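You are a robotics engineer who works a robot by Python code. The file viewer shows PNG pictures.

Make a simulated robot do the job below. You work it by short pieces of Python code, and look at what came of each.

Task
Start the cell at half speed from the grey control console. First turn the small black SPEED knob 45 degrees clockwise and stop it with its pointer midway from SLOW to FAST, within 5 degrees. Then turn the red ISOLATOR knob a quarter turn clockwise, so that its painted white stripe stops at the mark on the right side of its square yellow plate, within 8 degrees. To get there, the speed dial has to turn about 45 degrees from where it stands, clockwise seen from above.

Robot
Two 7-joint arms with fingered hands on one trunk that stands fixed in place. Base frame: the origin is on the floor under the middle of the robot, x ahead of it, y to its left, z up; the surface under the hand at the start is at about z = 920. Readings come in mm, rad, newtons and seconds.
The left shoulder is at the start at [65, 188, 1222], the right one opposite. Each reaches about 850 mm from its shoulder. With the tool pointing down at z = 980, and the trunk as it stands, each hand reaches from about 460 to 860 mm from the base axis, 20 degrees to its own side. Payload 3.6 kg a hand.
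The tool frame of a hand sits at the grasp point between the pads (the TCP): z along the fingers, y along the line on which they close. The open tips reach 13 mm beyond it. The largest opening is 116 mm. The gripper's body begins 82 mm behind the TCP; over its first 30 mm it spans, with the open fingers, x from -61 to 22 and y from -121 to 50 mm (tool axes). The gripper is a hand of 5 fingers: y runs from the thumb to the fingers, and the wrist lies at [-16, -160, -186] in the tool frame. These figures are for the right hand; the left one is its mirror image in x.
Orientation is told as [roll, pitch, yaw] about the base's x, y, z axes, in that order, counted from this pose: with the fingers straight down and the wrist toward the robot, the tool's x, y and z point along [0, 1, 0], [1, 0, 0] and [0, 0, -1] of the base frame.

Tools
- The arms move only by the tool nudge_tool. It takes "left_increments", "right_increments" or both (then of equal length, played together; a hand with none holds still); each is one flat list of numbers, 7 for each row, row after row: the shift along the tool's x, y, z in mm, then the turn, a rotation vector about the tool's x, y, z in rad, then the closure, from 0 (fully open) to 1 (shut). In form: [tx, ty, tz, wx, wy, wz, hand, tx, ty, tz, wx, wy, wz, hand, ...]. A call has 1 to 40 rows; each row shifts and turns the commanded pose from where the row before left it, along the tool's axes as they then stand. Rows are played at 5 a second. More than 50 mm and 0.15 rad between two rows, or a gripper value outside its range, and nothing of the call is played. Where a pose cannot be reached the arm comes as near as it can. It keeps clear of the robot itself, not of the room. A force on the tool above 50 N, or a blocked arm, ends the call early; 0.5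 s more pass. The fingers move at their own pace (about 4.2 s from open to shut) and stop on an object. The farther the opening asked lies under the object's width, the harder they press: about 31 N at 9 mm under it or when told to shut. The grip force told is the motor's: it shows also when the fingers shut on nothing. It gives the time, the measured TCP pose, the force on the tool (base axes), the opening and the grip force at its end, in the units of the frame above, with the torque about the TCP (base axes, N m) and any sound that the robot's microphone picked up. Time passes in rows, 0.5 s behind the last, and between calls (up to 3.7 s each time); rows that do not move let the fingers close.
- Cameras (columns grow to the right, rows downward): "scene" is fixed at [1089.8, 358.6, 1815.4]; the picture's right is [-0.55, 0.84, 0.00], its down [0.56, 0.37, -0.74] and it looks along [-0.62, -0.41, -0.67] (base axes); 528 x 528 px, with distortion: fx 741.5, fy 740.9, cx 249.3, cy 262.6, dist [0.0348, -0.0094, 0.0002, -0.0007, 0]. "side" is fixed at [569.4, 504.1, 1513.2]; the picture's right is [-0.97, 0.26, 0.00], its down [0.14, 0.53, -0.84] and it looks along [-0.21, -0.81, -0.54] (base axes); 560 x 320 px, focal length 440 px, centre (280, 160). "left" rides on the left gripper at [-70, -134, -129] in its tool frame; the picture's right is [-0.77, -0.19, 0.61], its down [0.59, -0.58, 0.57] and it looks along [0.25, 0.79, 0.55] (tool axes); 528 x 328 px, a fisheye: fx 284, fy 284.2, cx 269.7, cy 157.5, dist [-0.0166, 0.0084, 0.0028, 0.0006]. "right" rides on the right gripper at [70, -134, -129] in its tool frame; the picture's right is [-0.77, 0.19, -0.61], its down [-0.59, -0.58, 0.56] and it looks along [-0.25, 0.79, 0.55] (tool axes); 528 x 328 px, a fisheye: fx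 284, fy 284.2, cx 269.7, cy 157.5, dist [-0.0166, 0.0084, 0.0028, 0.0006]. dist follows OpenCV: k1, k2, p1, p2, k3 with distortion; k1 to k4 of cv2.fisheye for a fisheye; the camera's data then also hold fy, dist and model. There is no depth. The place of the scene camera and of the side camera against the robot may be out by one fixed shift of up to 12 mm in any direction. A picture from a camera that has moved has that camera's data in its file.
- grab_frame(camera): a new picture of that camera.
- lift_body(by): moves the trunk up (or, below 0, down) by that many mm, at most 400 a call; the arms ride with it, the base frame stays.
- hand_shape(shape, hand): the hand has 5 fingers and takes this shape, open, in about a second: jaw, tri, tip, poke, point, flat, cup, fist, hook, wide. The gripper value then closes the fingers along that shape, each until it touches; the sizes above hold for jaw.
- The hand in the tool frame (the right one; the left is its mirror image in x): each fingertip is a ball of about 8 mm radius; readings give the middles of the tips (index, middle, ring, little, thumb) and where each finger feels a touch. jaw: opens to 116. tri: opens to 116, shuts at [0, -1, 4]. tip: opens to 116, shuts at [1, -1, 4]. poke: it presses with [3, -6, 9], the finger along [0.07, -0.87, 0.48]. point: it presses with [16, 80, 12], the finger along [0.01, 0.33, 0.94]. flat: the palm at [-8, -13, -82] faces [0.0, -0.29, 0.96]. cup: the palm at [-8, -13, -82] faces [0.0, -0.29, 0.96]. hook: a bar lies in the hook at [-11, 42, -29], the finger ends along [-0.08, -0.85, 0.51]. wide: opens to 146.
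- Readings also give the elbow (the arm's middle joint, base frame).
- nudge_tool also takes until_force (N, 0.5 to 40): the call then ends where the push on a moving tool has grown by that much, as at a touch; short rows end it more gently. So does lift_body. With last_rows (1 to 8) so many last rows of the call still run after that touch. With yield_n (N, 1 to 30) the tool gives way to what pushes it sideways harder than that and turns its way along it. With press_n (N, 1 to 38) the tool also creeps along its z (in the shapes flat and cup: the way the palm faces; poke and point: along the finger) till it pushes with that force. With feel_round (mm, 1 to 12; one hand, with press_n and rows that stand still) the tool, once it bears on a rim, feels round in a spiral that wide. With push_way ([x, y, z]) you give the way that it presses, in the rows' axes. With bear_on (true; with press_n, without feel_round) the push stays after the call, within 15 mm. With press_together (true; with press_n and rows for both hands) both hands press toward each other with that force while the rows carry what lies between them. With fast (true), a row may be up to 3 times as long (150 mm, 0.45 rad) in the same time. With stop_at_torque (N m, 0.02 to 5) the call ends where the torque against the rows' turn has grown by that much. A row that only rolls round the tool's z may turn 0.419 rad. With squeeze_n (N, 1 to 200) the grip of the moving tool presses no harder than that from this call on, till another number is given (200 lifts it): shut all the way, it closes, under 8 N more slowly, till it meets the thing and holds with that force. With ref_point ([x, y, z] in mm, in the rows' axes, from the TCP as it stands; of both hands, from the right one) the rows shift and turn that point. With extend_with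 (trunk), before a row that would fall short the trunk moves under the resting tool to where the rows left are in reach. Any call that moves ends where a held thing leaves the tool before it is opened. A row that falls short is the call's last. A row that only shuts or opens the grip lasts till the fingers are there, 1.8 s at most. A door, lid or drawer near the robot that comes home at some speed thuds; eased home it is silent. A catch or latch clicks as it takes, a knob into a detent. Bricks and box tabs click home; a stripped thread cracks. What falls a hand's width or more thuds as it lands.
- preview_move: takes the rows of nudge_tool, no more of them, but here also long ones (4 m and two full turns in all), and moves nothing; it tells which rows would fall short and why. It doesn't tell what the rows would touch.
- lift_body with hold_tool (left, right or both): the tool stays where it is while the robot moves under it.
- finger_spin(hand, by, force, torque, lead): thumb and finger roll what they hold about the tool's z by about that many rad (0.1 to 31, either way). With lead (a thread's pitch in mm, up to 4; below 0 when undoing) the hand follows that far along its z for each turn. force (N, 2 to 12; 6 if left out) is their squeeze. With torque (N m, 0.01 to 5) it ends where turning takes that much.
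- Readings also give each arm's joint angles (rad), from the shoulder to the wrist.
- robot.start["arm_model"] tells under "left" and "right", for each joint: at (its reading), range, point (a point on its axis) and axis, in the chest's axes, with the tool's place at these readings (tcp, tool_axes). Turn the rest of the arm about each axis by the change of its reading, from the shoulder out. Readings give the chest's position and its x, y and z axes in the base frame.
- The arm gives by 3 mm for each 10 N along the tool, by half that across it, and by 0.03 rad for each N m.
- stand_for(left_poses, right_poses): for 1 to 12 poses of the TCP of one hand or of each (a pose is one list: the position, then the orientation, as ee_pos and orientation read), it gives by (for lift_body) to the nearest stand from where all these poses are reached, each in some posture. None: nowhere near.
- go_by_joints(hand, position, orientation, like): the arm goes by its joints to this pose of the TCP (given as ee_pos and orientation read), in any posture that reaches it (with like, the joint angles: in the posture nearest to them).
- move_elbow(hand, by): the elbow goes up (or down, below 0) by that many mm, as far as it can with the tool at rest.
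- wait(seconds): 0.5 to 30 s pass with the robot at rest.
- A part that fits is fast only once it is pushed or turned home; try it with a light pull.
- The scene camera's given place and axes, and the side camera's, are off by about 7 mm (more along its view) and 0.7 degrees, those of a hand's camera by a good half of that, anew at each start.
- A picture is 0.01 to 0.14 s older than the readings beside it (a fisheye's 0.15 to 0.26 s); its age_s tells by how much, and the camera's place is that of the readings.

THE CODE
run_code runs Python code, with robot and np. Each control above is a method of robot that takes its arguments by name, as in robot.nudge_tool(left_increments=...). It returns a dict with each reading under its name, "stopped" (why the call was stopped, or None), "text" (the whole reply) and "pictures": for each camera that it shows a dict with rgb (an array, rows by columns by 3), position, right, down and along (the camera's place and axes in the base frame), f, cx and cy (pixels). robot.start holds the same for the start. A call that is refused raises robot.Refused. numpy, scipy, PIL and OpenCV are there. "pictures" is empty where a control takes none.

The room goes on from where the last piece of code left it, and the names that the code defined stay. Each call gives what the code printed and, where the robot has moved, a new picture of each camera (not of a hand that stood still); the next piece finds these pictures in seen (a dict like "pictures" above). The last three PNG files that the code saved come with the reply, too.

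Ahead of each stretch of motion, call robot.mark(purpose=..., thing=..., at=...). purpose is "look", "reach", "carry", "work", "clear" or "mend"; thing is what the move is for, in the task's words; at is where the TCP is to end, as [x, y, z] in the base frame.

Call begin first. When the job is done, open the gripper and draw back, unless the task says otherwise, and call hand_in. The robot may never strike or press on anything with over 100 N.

Request:
begin()

```text
The code runs in /workdir/runs/start0.
time: 0.0
left_ee_pos: [483.6, 107.6, 1217.8]
left_orientation: [-0.001, -0.002, 0.0]
left_force: [-0.6, 0.1, -1.0]
left_moment: [-0.03, 0.0, 0.01]
left_grip_width: 116.0
left_grip_force: 0.0
left_shape: jaw
left_fingertips: [[-8.6, 66.0, 5.0], [10.1, 66.3, 5.1], [27.7, 66.2, 0.3], [44.3, 66.2, -20.0], [-0.3, -66.9, 3.7]]
left_joint angles: [1.417, 0.949, -0.475, 2.204, 1.094, -2.011, 1.197]
left_elbow: [325.0, 363.9, 1240.9]
right_ee_pos: [456.1, -246.3, 1239.1]
right_orientation: [0.001, 0.0, 0.003]
right_force: [-1.1, -1.0, 0.0]
right_moment: [-0.03, 0.0, 0.0]
right_grip_width: 116.2
right_grip_force: 0.0
right_shape: jaw
right_fingertips: [[9.8, 66.3, 4.9], [-9.9, 66.5, 4.9], [-28.1, 66.1, -0.7], [-44.8, 66.3, -20.2], [0.2, -67.3, 4.3]]
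right_joint angles: [1.068, 1.45, -0.113, 2.21, 1.391, -1.724, 0.916]
right_elbow: [190.5, -469.7, 1254.1]
trunk travel left (down, up): [-401.0, 361.0]
chest position: [24.0, -0.1, 1208.7]
chest axes: [[0.9969, 0.0002, -0.0786], [-0.0002, 1.0, 0.0001], [0.0786, -0.0001, 0.9969]]
at 0 s; pictures: scene, right, left, side
```

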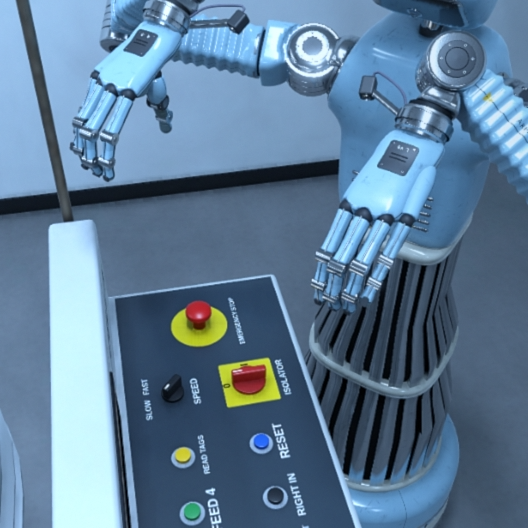

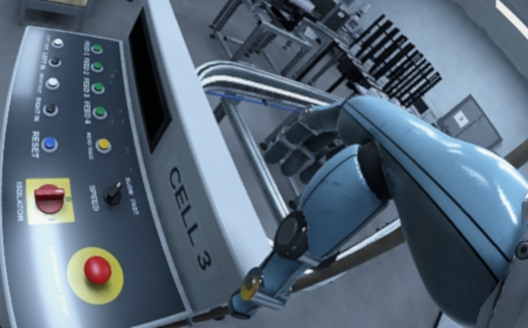

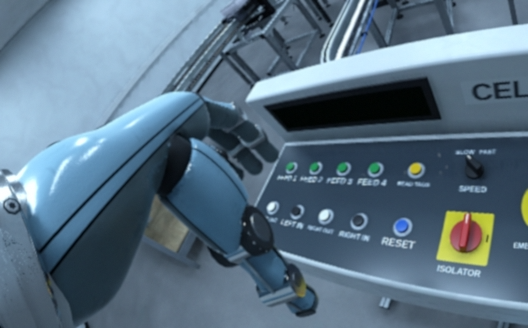

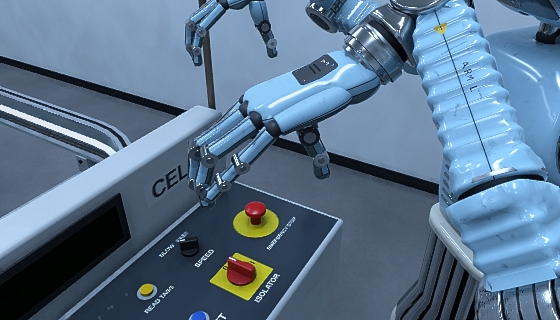

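```python
from PIL import Image
import cv2
S=robot.start
print(S.keys())
for k,p in S['pictures'].items():
    print(k,{a:(b if a!='rgb' else b.shape) for a,b in p.items()})
print(S['arm_model'])
def crop(p,box,sc,name):
    im=Image.fromarray(p['rgb']).crop(box)
    im=im.resize((im.width*sc,im.height*sc),Image.BICUBIC); im.save(name)
P=S['pictures']
crop(P['scene'],(130,280,310,480),5,'a.png')
crop(P['side'],(130,190,310,320),6,'b.png')
crop(P['left'],(380,130,528,290),6,'c.png')
```

```text
dict_keys(['stopped', 'text', 'time', 'left_ee_pos', 'left_orientation', 'left_force', 'left_moment', 'left_grip_width', 'left_grip_force', 'left_shape', 'left_fingertips', 'left_joint angles', 'left_elbow', 'right_ee_pos', 'right_orientation', 'right_force', 'right_moment', 'right_grip_width', 'right_grip_force', 'right_shape', 'right_fingertips', 'right_joint angles', 'right_elbow', 'trunk travel left (down, up)', 'chest position', 'chest axes', 'pictures', 'arm_model'])
scene {'position': array([1089.8,  358.6, 1815.4]), 'right': array([-0.5489,  0.8359,  0.    ]), 'down': array([ 0.5589,  0.3671, -0.7435]), 'along': array([-0.6215, -0.4081, -0.6687]), 'f': 741.5, 'cx': 249.3, 'cy': 262.6, 'fy': 740.9, 'dist': array([ 0.0348, -0.0094,  0.0002, -0.0007,  0.    ]), 'model': 'radial', 'age_s': 0.082, 'rgb': (528, 528, 3)}
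right {'position': array([ 321.8, -176.7, 1368.4]), 'right': array([ 0.1893, -0.7691,  0.6105]), 'down': array([-0.5774, -0.59  , -0.5643]), 'along': array([ 0.7943, -0.2457, -0.5557]), 'f': 284.0, 'cx': 269.7, 'cy': 157.5, 'fy': 284.2, 'dist': array([-0.0166,  0.0084,  0.0028,  0.0006]), 'model': 'fisheye', 'age_s': 0.165, 'rgb': (328, 528, 3)}
left {'position': array([ 349.9,   38. , 1346.9]), 'right': array([-0.1849, -0.7705, -0.6101]), 'down': array([-0.5772,  0.5875, -0.5672]), 'along': array([ 0.7955,  0.2472, -0.5532]), 'f': 284.0, 'cx': 269.7, 'cy': 157.5, 'fy': 284.2, 'dist': array([-0.0166,  0.0084,  0.0028,  0.0006]), 'model': 'fisheye', 'age_s': 0.192, 'rgb': (328, 528, 3)}
side {'position': array([ 569.4,  504.1, 1513.2]), 'right': array([-0.9667,  0.2558,  0.    ]), 'down': array([ 0.139 ,  0.5252, -0.8395]), 'along': array([-0.2147, -0.8116, -0.5433]), 'f': 439.6, 'cx': 280.0, 'cy': 160.0, 'age_s': 0.089, 'rgb': (320, 560, 3)}
{'left': {'at': [1.41668, 0.94963, -0.47421, 2.20505, 1.09397, -2.0101, 1.19782], 'range': [[-1.15192, 2.96706], [-0.40143, 2.56563], [-2.56563, 2.56563], [0.03491, 2.51327], [-2.86234, 2.86234], [-2.00713, 2.00713], [-3.00197, 3.00197]], 'point': [[19.6, 124.7, 0.1], [39.5, 187.7, 16.3], [113.1, 245.2, 22.2], [296.9, 362.0, 55.9], [309.9, 288.4, 117.3], [283.2, 123.4, 219.3], [326.8, 123.4, 185.8]], 'axis': [[0.0001, -0.9554, -0.2954], [0.1532, -0.2919, 0.9441], [-0.7869, -0.614, -0.0621], [0.4618, -0.5191, -0.7192], [0.1365, 0.8428, -0.5206], [-0.5667, -0.3647, -0.7389], [-0.7935, -0.0001, 0.6086]], 'slides': [False, False, False, False, False, False, False], 'tcp': [457.4, 107.2, 46.1], 'tool_axes': [[-0.0003, 1.0, -0.0001], [0.9969, 0.0003, 0.0787], [0.0787, -0.0001, -0.9969]]}, 'right': {'at': [1.06814, 1.45054, -0.1131, 2.20976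, 1.3912, -1.72473, 0.917], 'range': [[-1.15192, 2.96706], [-0.40143, 2.56563], [-2.56563, 2.56563], [0.03491, 2.51327], [-2.86234, 2.86234], [-2.00713, 2.00713], [-3.00197, 3.00197]], 'point': [[19.6, -124.4, 0.1], [37.2, -189.4, 10.1], [70.7, -276.5, 17.8], [165.3, -471.3, 58.2], [206.0, -415.7, 126.1], [253.7, -262.0, 237.7], [297.3, -262.0, 204.2]], 'axis': [[-0.0001, -0.9553, 0.2956], [-0.4815, -0.2591, -0.8373], [0.3575, -0.9303, 0.0823], [-0.7408, -0.2288, 0.6316], [0.2434, 0.7849, 0.5698], [0.4837, -0.6074, 0.6301], [0.7934, 0.0004, -0.6087]], 'slides': [False, False, False, False, False, False, False], 'tcp': [427.9, -245.7, 64.5], 'tool_axes': [[-0.0009, 1.0, -0.0005], [0.9969, 0.0009, 0.0785], [0.0785, -0.0004, -0.9969]]}}
at 0 s; pictures: a.png, b.png, c.png
```

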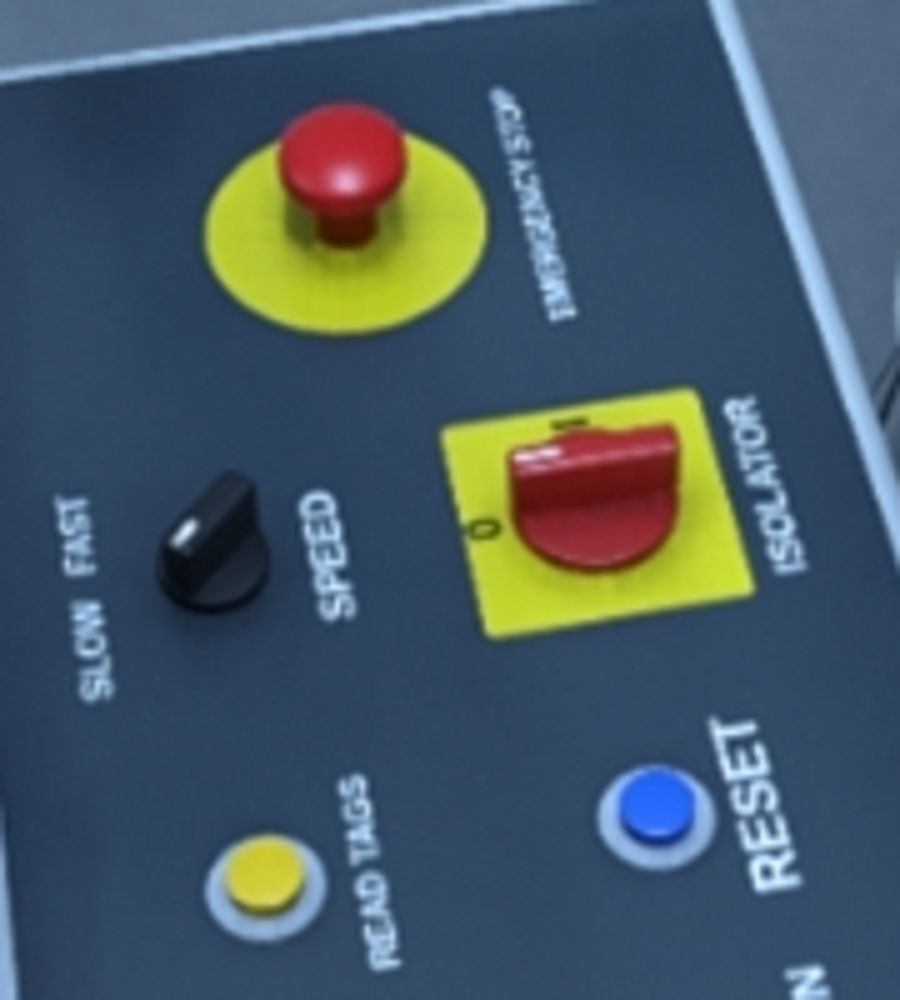

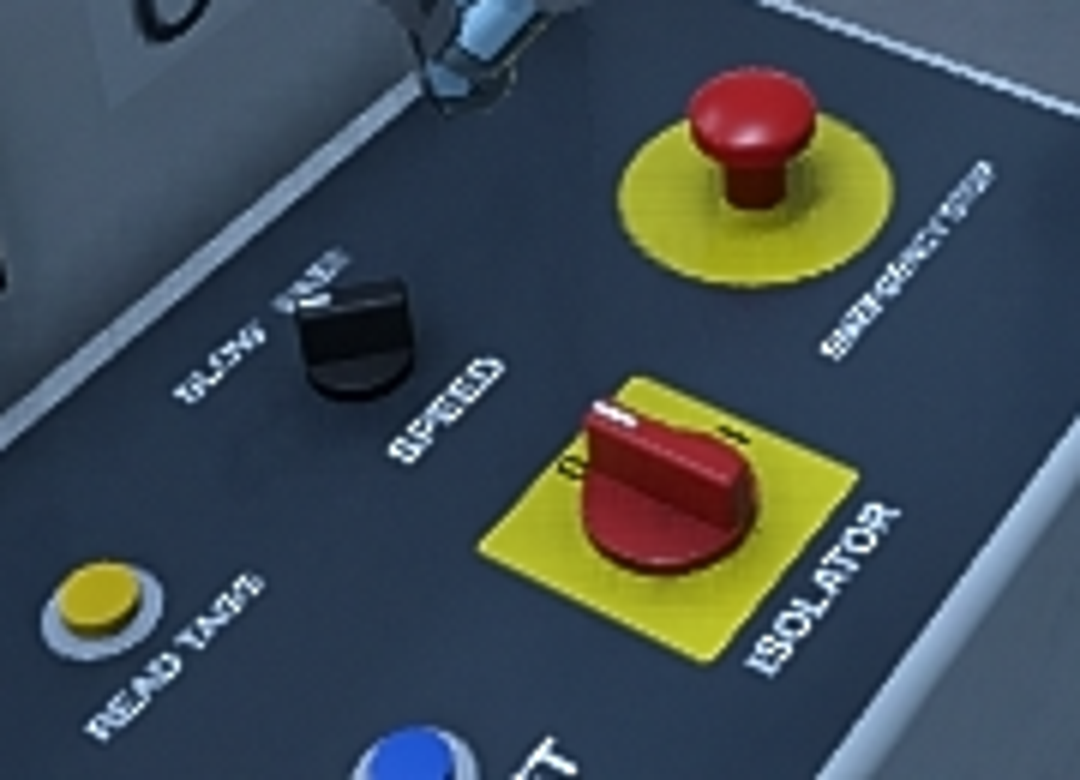

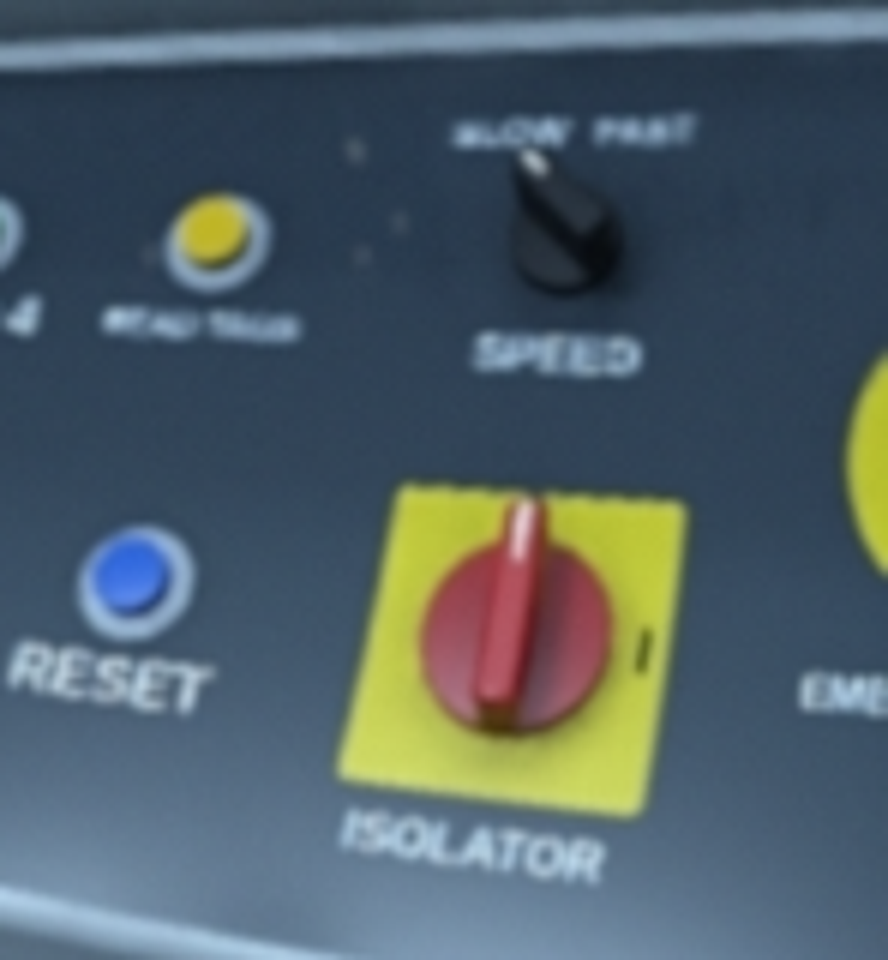

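```python
def avg(cam,n=8):
    fs=[robot.grab_frame(camera=cam) for i in range(n)]
    ps=[f['pictures'][cam] for f in fs]
    p=dict(ps[-1]); p['rgb']=np.clip(np.mean([q['rgb'].astype(float) for q in ps],0)+.5,0,255).astype(np.uint8)
    return p
r=robot.grab_frame(camera='right'); print(r.keys(), r['text'])
A0={c:avg(c) for c in ['scene','side','left','right']}
crop(A0['right'],(10,120,160,310),6,'a.png')
crop(A0['scene'],(0,200,400,528),3,'b.png')
crop(A0['left'],(230,30,528,328),4,'c.png')
```

```text
dict_keys(['stopped', 'text', 'taken', 'pictures']) taken
at 0 s; pictures: a.png, b.png, c.png
```

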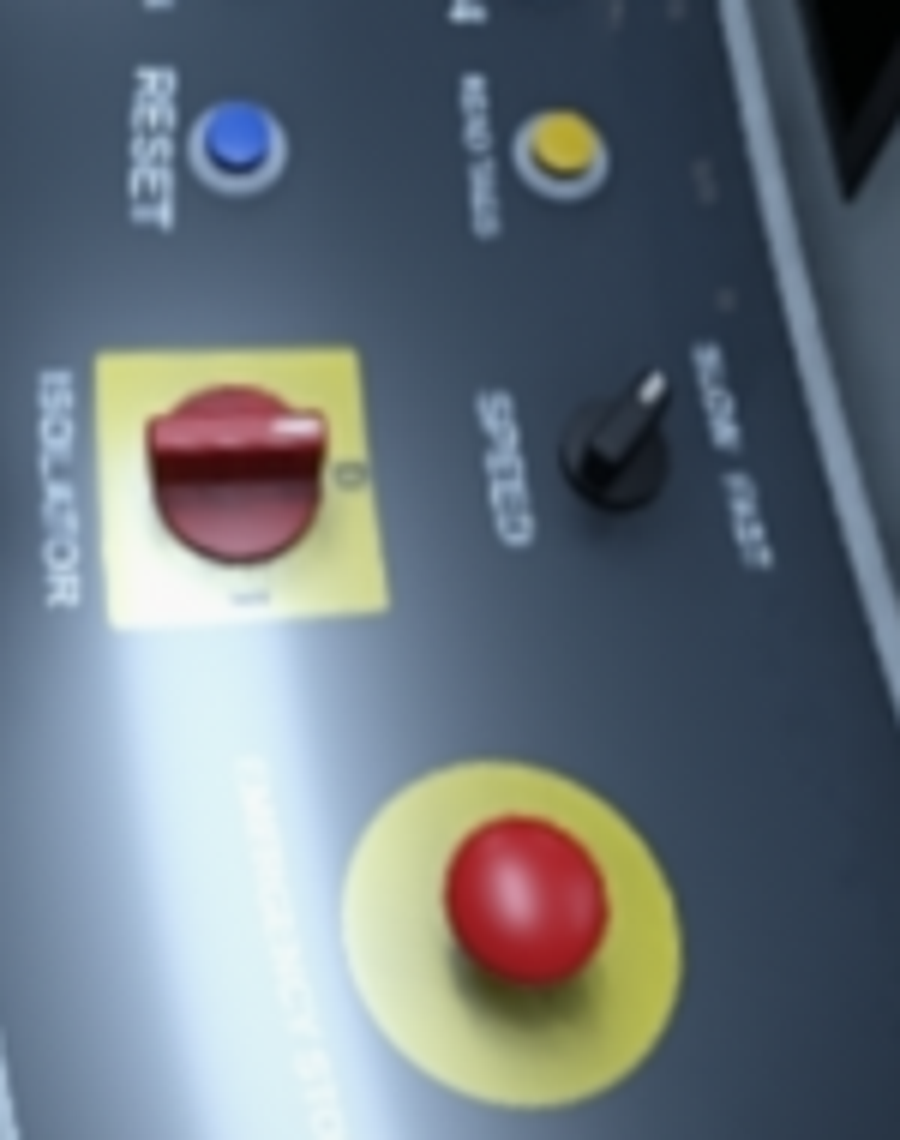

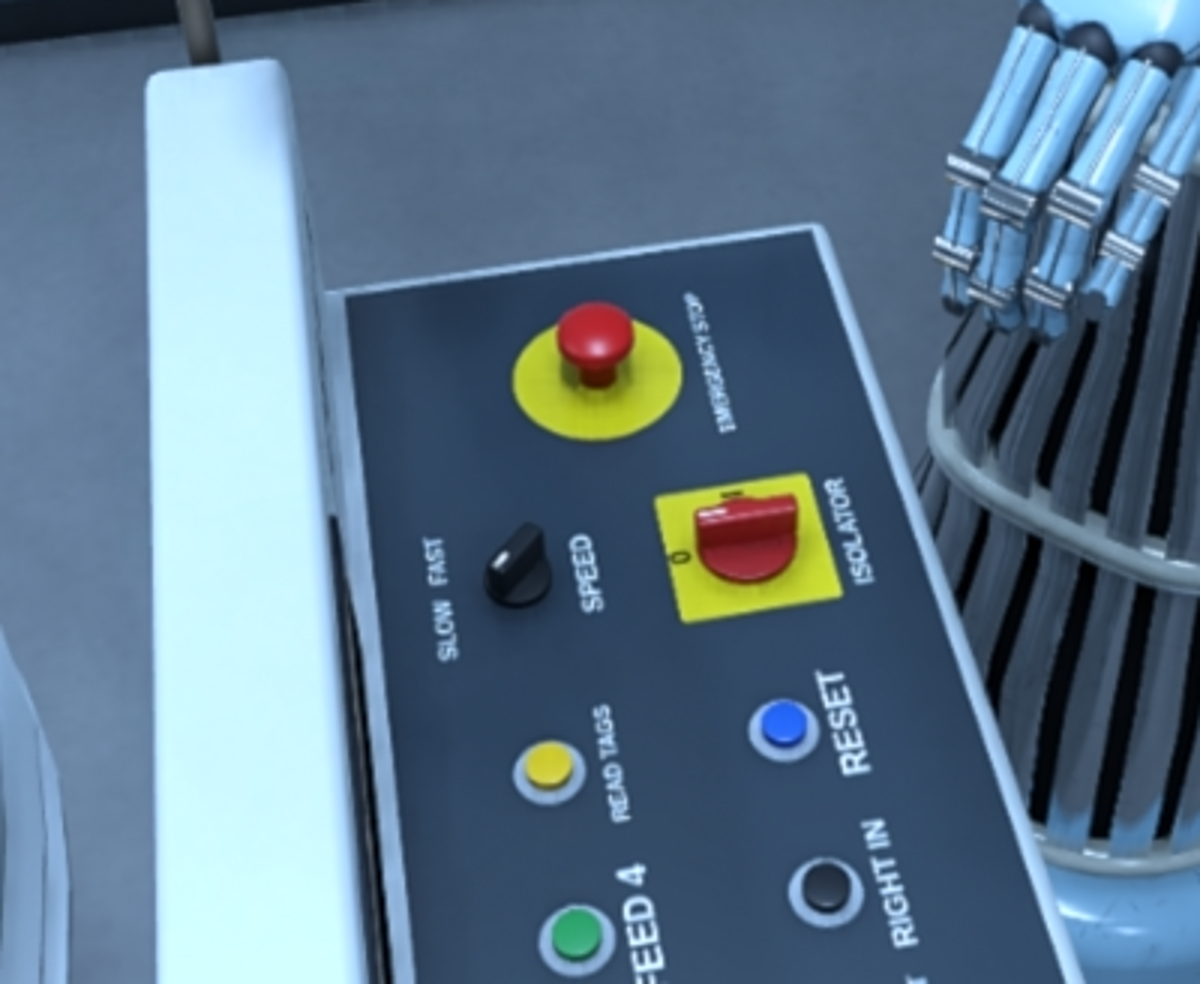

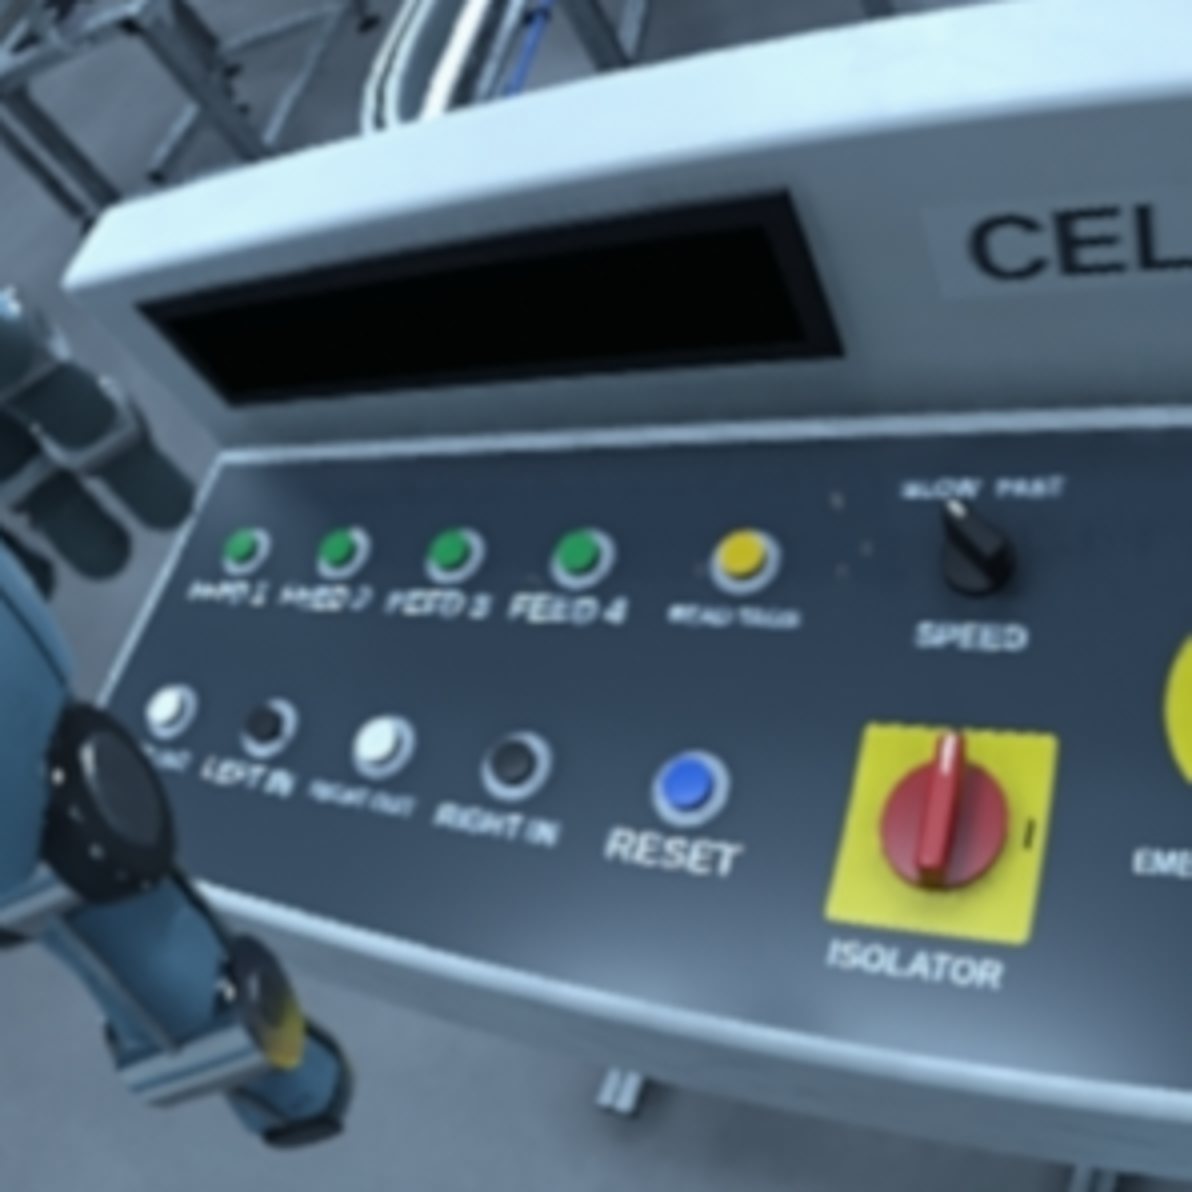

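```python
from scipy.spatial.transform import Rotation as Rot
from scipy.optimize import least_squares
np.set_printoptions(precision=3,suppress=True,linewidth=150)
def camR(p):
    M=np.array([p['right'],p['down'],p['along']]).T
    u,s,vt=np.linalg.svd(M); return u@vt
def proj(p,X,d=None):
    X=np.atleast_2d(np.array(X,float)); R=camR(p); c=np.array(p['position'],float)
    if d is not None:
        c=c+R@d[:3]; R=R@Rot.from_rotvec(d[3:]).as_matrix()
    Y=(X-c)@R
    m=p.get('model'); fy=p.get('fy',p['f'])
    if m=='fisheye':
        r=np.hypot(Y[:,0],Y[:,1]); th=np.arctan2(r,Y[:,2]); k=p['dist']
        td=th*(1+k[0]*th**2+k[1]*th**4+k[2]*th**6+k[3]*th**8)
        x=Y[:,0]/r*td; y=Y[:,1]/r*td
    else:
        x=Y[:,0]/Y[:,2]; y=Y[:,1]/Y[:,2]
        if m=='radial':
            k=p['dist']; r2=x*x+y*y; g=1+k[0]*r2+k[1]*r2**2+k[4]*r2**3
            x,y=x*g+2*k[2]*x*y+k[3]*(r2+2*x*x), y*g+k[2]*(r2+2*y*y)+2*k[3]*x*y
    return np.c_[p['f']*x+p['cx'],fy*y+p['cy']]
def px(o,s,X,Y): return np.array([o[0]+X/s,o[1]+Y/s])
sc=lambda X,Y:px((130,280),5,X,Y); sd=lambda X,Y:px((130,190),6,X,Y); lf=lambda X,Y:px((380,130),6,X,Y); rt=lambda X,Y:px((10,120),6,X,Y)
sc2=lambda X,Y:px((0,200),3,X,Y); lf2=lambda X,Y:px((230,30),4,X,Y)
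obs={
'pFL':dict(scene=sc(487,640),side=sd(474,547),left=lf(398,484),right=rt(357,347)),
'pFR':dict(scene=sc(440,428),side=sd(636,374),left=lf(689,502),right=rt(391,611)),
'pNR':dict(scene=sc(696,388),side=sd(862,474),left=lf(643,818),right=rt(110,632)),
'pNL':dict(scene=sc(757,595),side=sd(708,665),left=lf(336,777),right=rt(95,351)),
'yel':dict(scene=sc(265,872),side=sd(98,594),left=lf(213,229),right=rt(564,139)),
'blu':dict(scene=sc(657,801),side=sd(411,762),left=lf(130,576),right=rt(238,132)),
'yelring':dict(scene=sc(266,888),side=sd(102,611),left=lf(218,242),right=rt(561,155)),
'bluring':dict(scene=sc(657,818),left=lf(136,583),right=rt(238,148)),
'edisc':dict(scene=sc(346,229),side=sd(756,193),right=rt(512,934)),
'etop':dict(scene=sc(343,156),side=sd(753,115),right=rt(526,899)),
'sstripe':dict(scene=sc(183,534),side=sd(314,301),left=lf(534,162),right=rt(653,387)),
'istripe':dict(scene=sc(538,456),side=sd(614,413),left=lf(523,529),right=rt(296,426)),
'O':dict(scene=sc(484,530),side=sd(572,468),right=rt(349,475)),
'I':dict(scene=sc(570,424),side=sd(733,434),left=lf(644,652),right=rt(249,598)),
'SPEED':dict(scene=sc(327,556),side=sd(446,410),left=lf(557,355),right=rt(505,470)),
'g4':dict(scene=sc2(576,931),left=lf2(577,552)),
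'blkring':dict(scene=sc2(826,892),left=lf2(516,765)),
}
cams=['scene','side','left','right']; names=list(obs)
def solveBA(obs,pics,camkey,sig):
    names=list(obs); ck=list(sig)
    def un(v): return {c:v[6*i:6*i+6] for i,c in enumerate(ck)},{n:v[6*len(ck)+3*i:6*len(ck)+3*i+3] for i,n in enumerate(names)}
    def res(v):
        D,X=un(v); r=[]
        for n in names:
            for c,u in obs[n].items(): r+=list((proj(pics[c],X[n],D[camkey[c]])[0]-u)/0.35)
        for c in ck: r+=list(D[c]/sig[c])
        return np.array(r)
    v0=np.r_[np.zeros(6*len(ck)),np.tile([500,-50,930.],len(names))]
    s=least_squares(res,v0,x_scale='jac'); D,X=un(s.x)
    C=np.linalg.inv(s.jac.T@s.jac); _,E=un(np.sqrt(np.diag(C)))
    return D,X,E
sig={'scene':np.array([6,6,8,.008,.008,.008]),'side':np.array([6,6,8,.008,.008,.008]),'left':np.array([2.5,2.5,3,.005,.005,.005]),'right':np.array([2.5,2.5,3,.005,.005,.005])}
D,X,E=solveBA(obs,A0,{c:c for c in cams},sig)
for c in D: print(c,D[c][:3],np.degrees(D[c][3:]))
for n in X: print(n,X[n],E[n],[np.round(np.linalg.norm(proj(A0[c],X[n],D[c])[0]-u),2) for c,u in obs[n].items()])
pl=np.array([X[n] for n in ['pFL','pFR','pNR','pNL','edisc','O','I','SPEED','yelring','bluring','blkring']])
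u,s,vt=np.linalg.svd(pl-pl.mean(0)); print(vt[2],(pl-pl.mean(0))@vt[2])
for a,b in [('pNL','pFL'),('pNR','pFR'),('pFR','pFL'),('pNR','pNL')]:
    d=X[b]-X[a]; print(a,b,d,np.linalg.norm(d),np.degrees(np.arctan2(d[1],d[0])))
```

```text
scene [-1.251  4.488  3.095] [-0.348  0.004 -0.067]
side [2.078 5.079 4.993] [-0.111 -0.145 -0.106]
left [-1.375  0.006 -0.611] [ 0.092 -0.102  0.056]
right [ 1.292  0.215 -0.126] [-0.062  0.051  0.023]
pFL [554.184 -32.597 917.485] [2.66  2.29  4.156] [np.float64(0.22), np.float64(0.43), np.float64(0.26), np.float64(0.1)]
pFR [496.317 -90.553 916.832] [2.514 2.325 4.279] [np.float64(0.15), np.float64(0.23), np.float64(0.24), np.float64(0.13)]
pNR [438.437 -33.11  916.131] [2.392 2.246 4.267] [np.float64(0.12), np.float64(0.06), np.float64(0.04), np.float64(0.16)]
pNL [496.555  24.936 917.059] [2.495 2.278 4.136] [np.float64(0.16), np.float64(0.11), np.float64(0.12), np.float64(0.06)]
yel [656.911 -35.838 925.105] [3.039 2.359 4.082] [np.float64(0.07), np.float64(0.19), np.float64(0.32), np.float64(0.23)]
blu [578.173  42.218 924.961] [2.721 2.325 4.026] [np.float64(0.2), np.float64(0.14), np.float64(0.35), np.float64(0.11)]
yelring [657.072 -36.115 917.429] [3.051 2.373 4.143] [np.float64(0.12), np.float64(0.08), np.float64(0.08), np.float64(0.06)]
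bluring [578.575  42.142 917.355] [2.745 2.34  4.113] [np.float64(0.1), np.float64(0.11), np.float64(0.17)]
edisc [ 442.722 -165.483  914.848] [2.459 2.508 4.528] [np.float64(0.14), np.float64(0.12), np.float64(0.1)]
etop [ 442.942 -164.789  949.677] [2.406 2.436 4.236] [np.float64(0.05), np.float64(0.17), np.float64(0.11)]
sstripe [ 589.773 -114.7    947.038] [2.773 2.367 3.995] [np.float64(0.21), np.float64(0.16), np.float64(0.2), np.float64(0.09)]
istripe [508.831 -45.082 947.199] [2.485 2.219 3.957] [np.float64(0.25), np.float64(0.23), np.float64(0.21), np.float64(0.29)]
O [521.231 -56.621 916.585] [2.577 2.299 4.217] [np.float64(0.08), np.float64(0.19), np.float64(0.12)]
I [472.529 -57.399 916.964] [2.451 2.27  4.256] [np.float64(0.17), np.float64(0.1), np.float64(0.17), np.float64(0.08)]
SPEED [554.938 -90.621 915.961] [2.684 2.355 4.236] [np.float64(0.16), np.float64(0.15), np.float64(0.19), np.float64(0.2)]
g4 [716.959  24.482 925.211] [3.312 2.449 4.098] [np.float64(0.1), np.float64(0.15)]
blkring [639.025 102.718 918.908] [3.    2.497 4.049] [np.float64(0.1), np.float64(0.13)]
[ 0.005  0.01  -1.   ] [-0.478 -0.661  0.306  0.216  0.344  0.031 -0.593  0.495  0.047  0.485 -0.193]
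pNL pFL [ 57.629 -57.532   0.426] 81.43232634528289 -44.95193047289402
pNR pFR [ 57.879 -57.443   0.702] 81.54913927953906 -44.78340968476504
pFR pFL [57.867 57.957  0.653] 81.90269478069499 45.044223675484844
pNR pNL [58.118 58.046  0.928] 82.14527089568264 44.964326284700164
at 0 s; pictures: none, as the robot has not moved
```

```python
def rect(p,d,c,z,half,res=0.1):
    n=int(2*half/res); g=(np.arange(n)+.5)*res-half
    # picture up = +x, picture right = -y
    yy,xx=np.meshgrid(-g,-g)
    W=np.c_[c[0]+xx.ravel(),c[1]+yy.ravel(),np.full(n*n,z)]
    u=proj(p,W,d)-0.5
    im=cv2.remap(p['rgb'],u[:,0].reshape(n,n).astype(np.float32),u[:,1].reshape(n,n).astype(np.float32),cv2.INTER_CUBIC)
    return im
def gam(im,g=0.55): return (255*(im/255.)**g).astype(np.uint8)
def grid(im,half,res,step=10):
    im=im.copy(); n=im.shape[0]
    for k in np.arange(-(half//step)*step,half+1e-6,step):
        i=int((k+half)/res)
        if 0<=i<n:
            col=(255,255,0) if k==0 else (0,255,0)
            im[i,::4]=col; im[::4,i]=col
    return im
rows=[]
for z in [947,921]:
    rows.append(np.hstack([grid(gam(rect(A0[c],D[c],(579,-114.7),z,30,0.15)),30,.15) for c in cams]))
Image.fromarray(np.vstack(rows)).save('a.png')
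rows=[]
for z in [947,924]:
    rows.append(np.hstack([grid(gam(rect(A0[c],D[c],(496.4,-32.8),z,40,0.2),.8),40,.2) for c in cams]))
Image.fromarray(np.vstack(rows)).save('b.png')
def onplane(p,d,u,z):
    s=least_squares(lambda v:proj(p,[v[0],v[1],z],d)[0]-u,[550,-100]); return np.r_[s.x,z]
def tri(o,pics=A0,DD=D):
    s=least_squares(lambda v:np.concatenate([proj(pics[c],v,DD[c])[0]-np.array(u) for c,u in o.items()]),[550,-100,950]); return s.x,s.fun
IC=np.array([496.4,-32.8,917]); Uc=np.array([-1,-1,0])/2**.5; Vc=np.array([1,-1,0])/2**.5
uvz=lambda x:np.array([(x-IC)@Uc,(x-IC)@Vc,x[2]-917])
for u in [sc2(346,297),sc2(812,232),sc2(328,293),sc2(412,980)]: print(uvz(onplane(A0['scene'],D['scene'],u,917)))
for u in [lf2(1100,408),lf2(1100,426),lf2(400,442)]: print(uvz(onplane(A0['left'],D['left'],u,917)))
im=Image.new('RGB',(1500,1000))
im.paste(Image.fromarray(A0['side']['rgb']).crop((0,70,250,320)).resize((750,750),Image.BICUBIC),(0,0))
im.paste(Image.fromarray(A0['right']['rgb']).crop((80,0,330,328)).resize((750,984),Image.BICUBIC),(750,0)); im.save('c.png')
```

```text
[219.52  185.917   0.   ]
[218.564 -83.853   0.   ]
[224.787 195.636   0.   ]
[-199.814  187.032    0.   ]
[ 56.206 196.704   0.   ]
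[ 55.753 186.683   0.   ]
[-340.453  196.171    0.   ]
at 0 s; pictures: a.png, b.png, c.png
```

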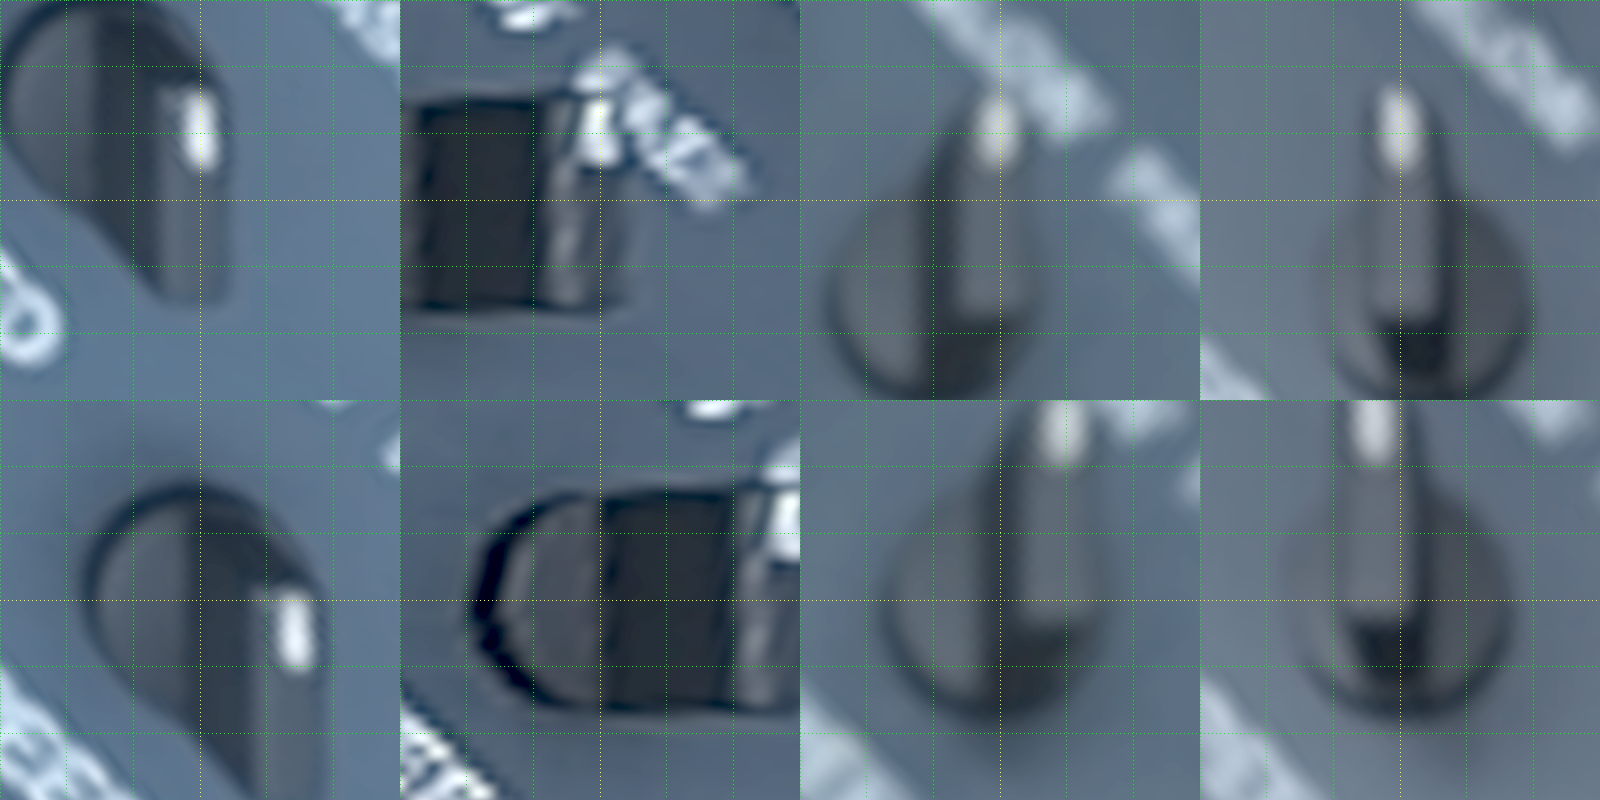

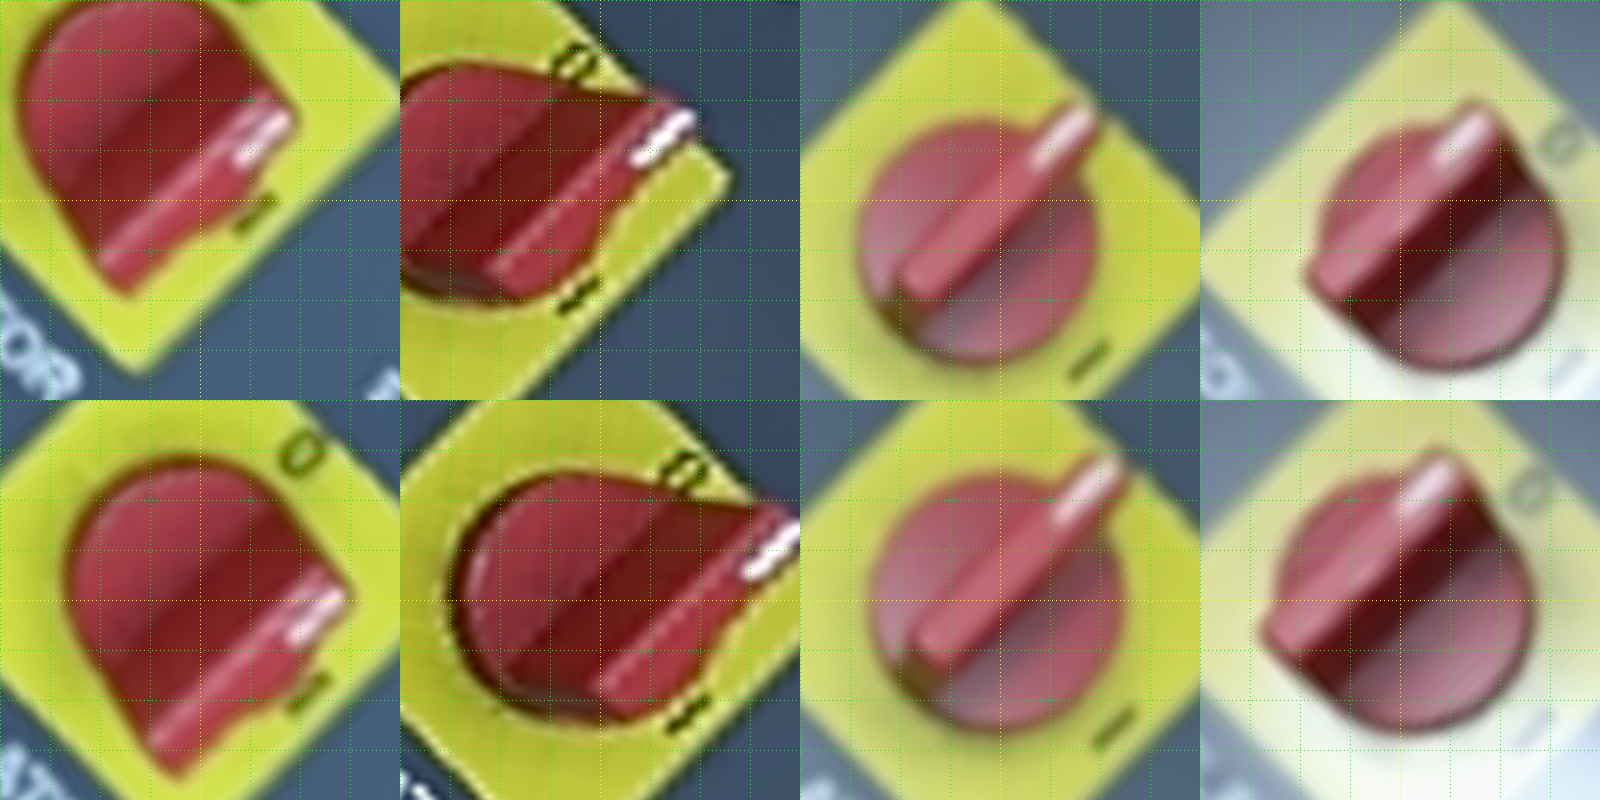

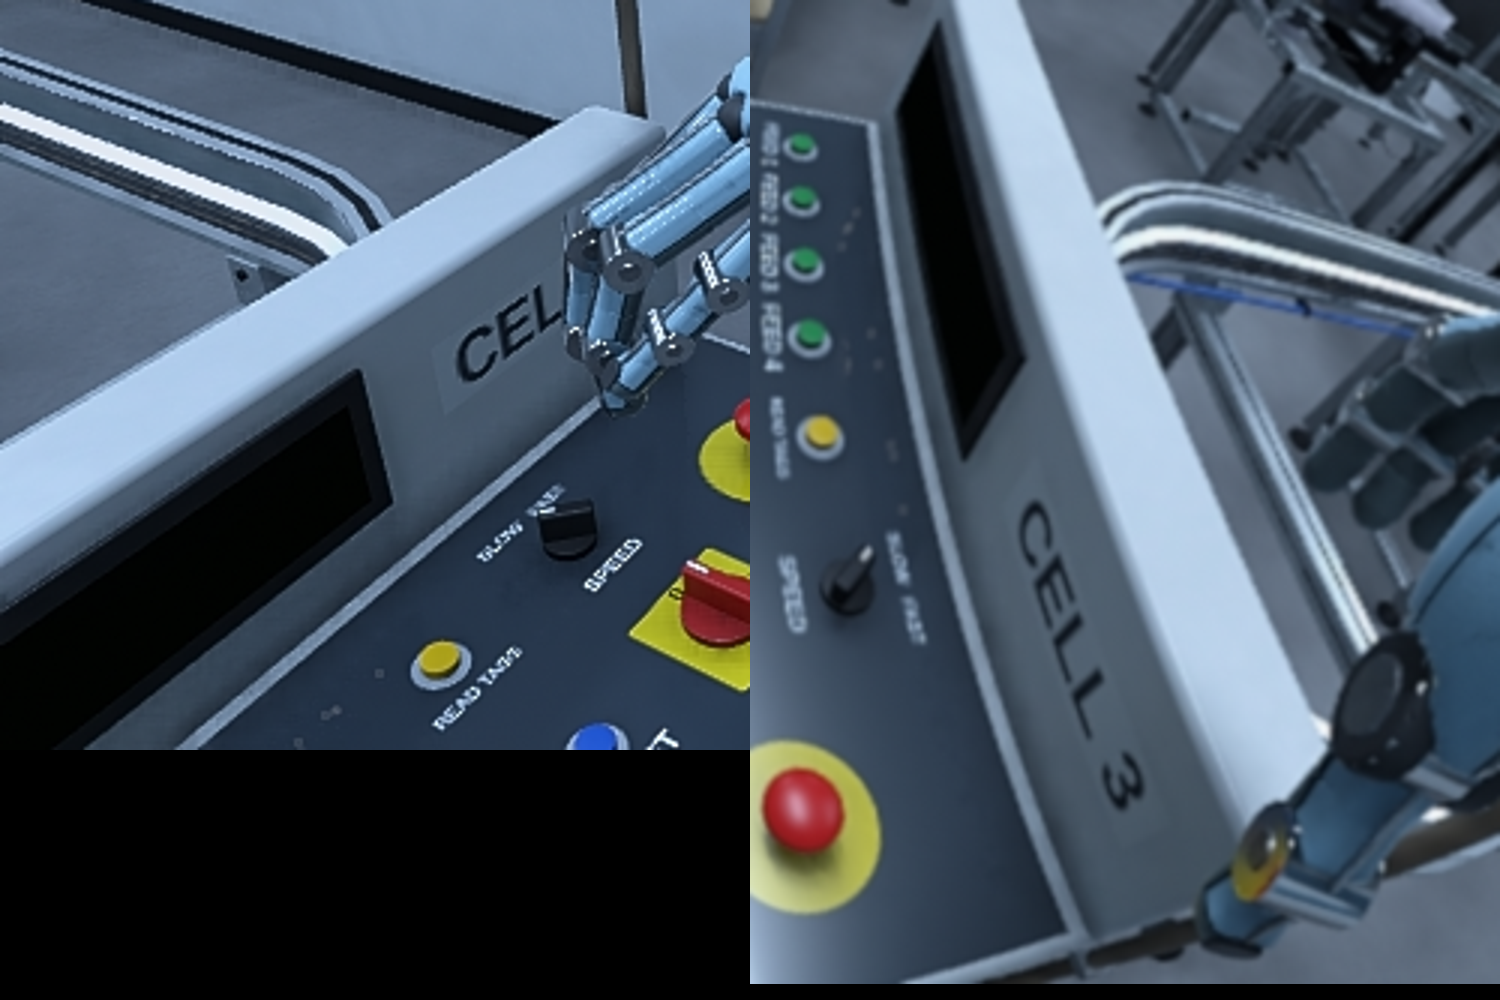

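```python
def ray(p,d,u):
    a=onplane(p,d,u,917); b=onplane(p,d,u,1100); return a,b
def atv(c,u,v):
    a,b=ray(A0[c],D[c],u); a=uvz(a); b=uvz(b); t=(v-a[1])/(b[1]-a[1]); return a+t*(b-a)
sd3=lambda X,Y:px((0,70),3,X,Y); rt3=lambda X,Y:px((80,0),3,X-750,Y)
for v in [196,210,225]:
    print(v,atv('side',sd3(300,370),v),atv('right',rt3(1090,400),v),atv('left',lf2(900,140),v),atv('scene',sc2(325,500),v))
print(uvz(tri(dict(side=sd3(358,369),right=rt3(1026,357),left=lf2(790,189)))[0]))
print(uvz(tri(dict(side=sd3(391,503),right=rt3(963,460),left=lf2(845,355)))[0]))
print(uvz(tri(dict(side=sd3(590,106),scene=sc2(150,74)))[0]),uvz(tri(dict(side=sd3(660,127),scene=sc2(278,60)))[0]))
R0=np.array([[0,1,0],[1,0,0],[0,0,-1.]]).T
def Rof(o): return Rot.from_euler('xyz',o).as_matrix()@R0
def oof(R): return Rot.from_matrix(R@R0.T).as_euler('xyz')
def Rz(a): return Rot.from_euler('z',a,degrees=True).as_matrix()
def Rg(yaw,ty=0,tx=0): return Rz(yaw)@R0@Rot.from_euler('YX',[ty,tx],degrees=True).as_matrix()
SC=np.array([579,-114.7,917])
for h,yaws,C in [('right',[90,67,45],SC),('right',[45,0,-45],IC),('left',[-90,-112,-135],SC),('left',[45,0,-45],IC),('left',[0,-45],SC)]:
    poses=[list(C+[0,0,22])+list(oof(Rg(y))) for y in yaws]
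    print(h,yaws,robot.stand_for(**{h+'_poses':poses})['text'])
```

```text
196 [-94.981 196.    166.588] [ -0.641 196.    184.774] [-10.498 196.    159.516] [-60.783 196.    155.389]
210 [-86.076 210.    155.32 ] [-15.266 210.    167.519] [-13.036 210.    148.669] [111.119 210.    -43.973]
225 [-76.535 225.    143.247] [-30.936 225.    149.031] [-15.756 225.    137.046] [ 295.299  225.    -257.575]
[-61.082 195.109 144.93 ]
[-62.08  194.398  46.67 ]
[226.792 264.165 169.233] [225.009 199.9   169.435]
right [90, 67, 45] by: -200.0
right [45, 0, -45] by: 0.0
left [-90, -112, -135] by: None
left [45, 0, -45] by: 0.0
left [0, -45] by: 0.0
at 0 s; pictures: scene, side
```

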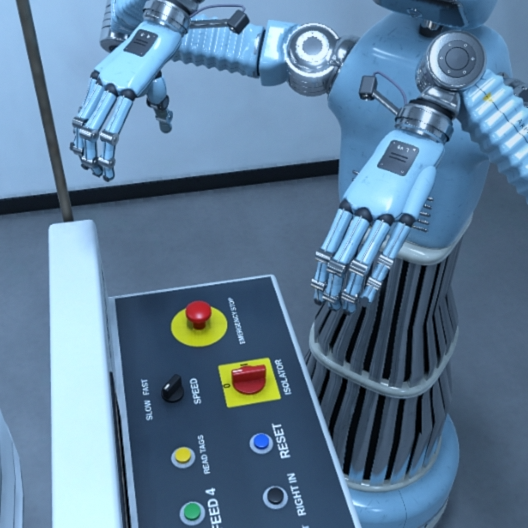

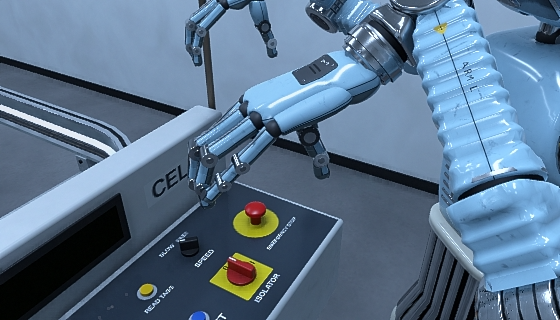

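```python
def rows_from(p,R,way):
    out=[]
    for q,Q,g in way:
        out+=list(R.T@(np.array(q)-p))+list(Rot.from_matrix(R.T@Q).as_rotvec())+[float(g)]
        p,R=np.array(q,float),Q
    return [float(x) for x in out]
def pose(r,h): return np.array(r[h+'_ee_pos'],float),Rof(r[h+'_orientation'])
Z=lambda z:np.array([0,0,z*1.])
w=[(SC+Z(80),Rg(0),.5),(SC+Z(25),Rg(0),.5),(SC+Z(25),Rg(-22),.5),(SC+Z(25),Rg(-45),.5),(SC+Z(25),Rg(-52),.5),(SC+Z(70),Rg(-45),.5),
   (IC+Z(70),Rg(45),.5),(IC+Z(25),Rg(45),.5)]+[(IC+Z(25),Rg(y),.5) for y in (20,0,-20,-45,-55)]
r=robot.preview_move(left_increments=rows_from(*pose(S,'left'),w)); print(r['text']); print(r.keys())
w=[(IC+Z(70),Rg(45),.5),(IC+Z(25),Rg(45),.5)]+[(IC+Z(25),Rg(y),.5) for y in (20,0,-20,-35,-45,-55)]
print(robot.preview_move(right_increments=rows_from(*pose(S,'right'),w))['text'])
AM=S['arm_model']; CP=np.array(S['chest position']); CA=np.array(S['chest axes']).T
def fk(h,q,CP=CP,CA=CA):
    m=AM[h]; R=np.eye(3); t=np.zeros(3); pts=[]
    for i in range(7):
        a=np.array(m['axis'][i]); p=np.array(m['point'][i]); pts.append(CP+CA@(R@p+t))
        Ri=Rot.from_rotvec(a/np.linalg.norm(a)*(q[i]-m['at'][i])).as_matrix()
        t=R@(p-Ri@p)+t; R=R@Ri
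    return CP+CA@(R@np.array(m['tcp'])+t),CA@R@np.array(m['tool_axes']).T,np.array(pts)
def ik(h,p,R,q0):
    lo,hi=np.array(AM[h]['range']).T; q0=np.clip(q0,lo+1e-3,hi-1e-3)
    def f(q):
        a,B,_=fk(h,q); return np.r_[a-p,300*Rot.from_matrix(R.T@B).as_rotvec(),0.5*(q-q0)]
    s=least_squares(f,q0,bounds=(lo,hi)); return s.x,np.linalg.norm(s.fun[:6])
for h,seq in [('left',[(SC,0),(SC,-45),(IC,45),(IC,0),(IC,-45),(IC,-90),(IC,-135)]),('right',[(IC,45),(IC,0),(IC,-45)])]:
    q=np.array(AM[h]['at'])
    for C,y in seq:
        q,e=ik(h,C+Z(25),Rg(y),q); print(h,C,y,q,round(e,1),fk(h,q)[2][3])
```

```text
every row is in reach
left fingertips at the last pose, as now bent (base frame): [[526.0, -92.0, 937.0], [542.0, -81.0, 937.0], [557.0, -71.0, 942.0], [570.0, -62.0, 962.0], [457.0, 22.0, 939.0]]
dict_keys(['stopped', 'text', 'every row is in reach', 'left fingertips at the last pose, as now bent (base frame)', 'pictures'])
every row is in reach
right fingertips at the last pose, as now bent (base frame): [[541.0, -82.0, 937.0], [526.0, -93.0, 937.0], [511.0, -103.0, 942.0], [498.0, -112.0, 962.0], [458.0, 22.0, 938.0]]
left [ 579.  -114.7  917. ] 0 [ 1.267  0.287 -1.142  1.572  0.367 -1.551  1.411] 0.0 [ 356.971  183.634 1108.785]
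left [ 579.  -114.7  917. ] -45 [ 1.234  0.57  -1.126  1.602  0.848 -0.862  0.585] 0.0 [ 351.675  270.769 1126.966]
left [496.4 -32.8 917. ] 45 [ 1.579  0.266 -1.497  1.629  0.939 -2.007  2.406] 0.0 [ 374.425  147.571 1193.416]
left [496.4 -32.8 917. ] 0 [ 1.62   0.62  -1.66   2.089  0.622 -1.497  1.997] 0.0 [ 371.785  250.367 1234.598]
left [496.4 -32.8 917. ] -45 [ 1.719  0.925 -1.884  2.071  0.461 -0.556  1.482] 0.0 [ 337.855  329.742 1283.206]
left [496.4 -32.8 917. ] -90 [ 1.853  0.796 -2.14   1.585  0.132  0.502  1.388] 0.0 [ 350.761  287.181 1307.334]
left [496.4 -32.8 917. ] -135 [ 1.735  0.397 -2.118  0.785 -0.033  1.451  1.05 ] 0.0 [ 378.175  180.372 1239.735]
right [496.4 -32.8 917. ] 45 [ 0.732  0.887 -0.687  2.103  0.88  -1.037  0.356] 0.0 [ 243.706 -396.311 1065.075]
right [496.4 -32.8 917. ] 0 [ 0.738  0.519 -0.771  2.205  0.143 -1.776  1.076] 0.0 [ 265.046 -300.382 1003.511]
right [496.4 -32.8 917. ] -45 [ 0.58  -0.258 -0.466  1.804 -0.916 -2.007  0.936] 0.0 [198.08  -82.62  953.061]
at 0 s; pictures: scene, side
```

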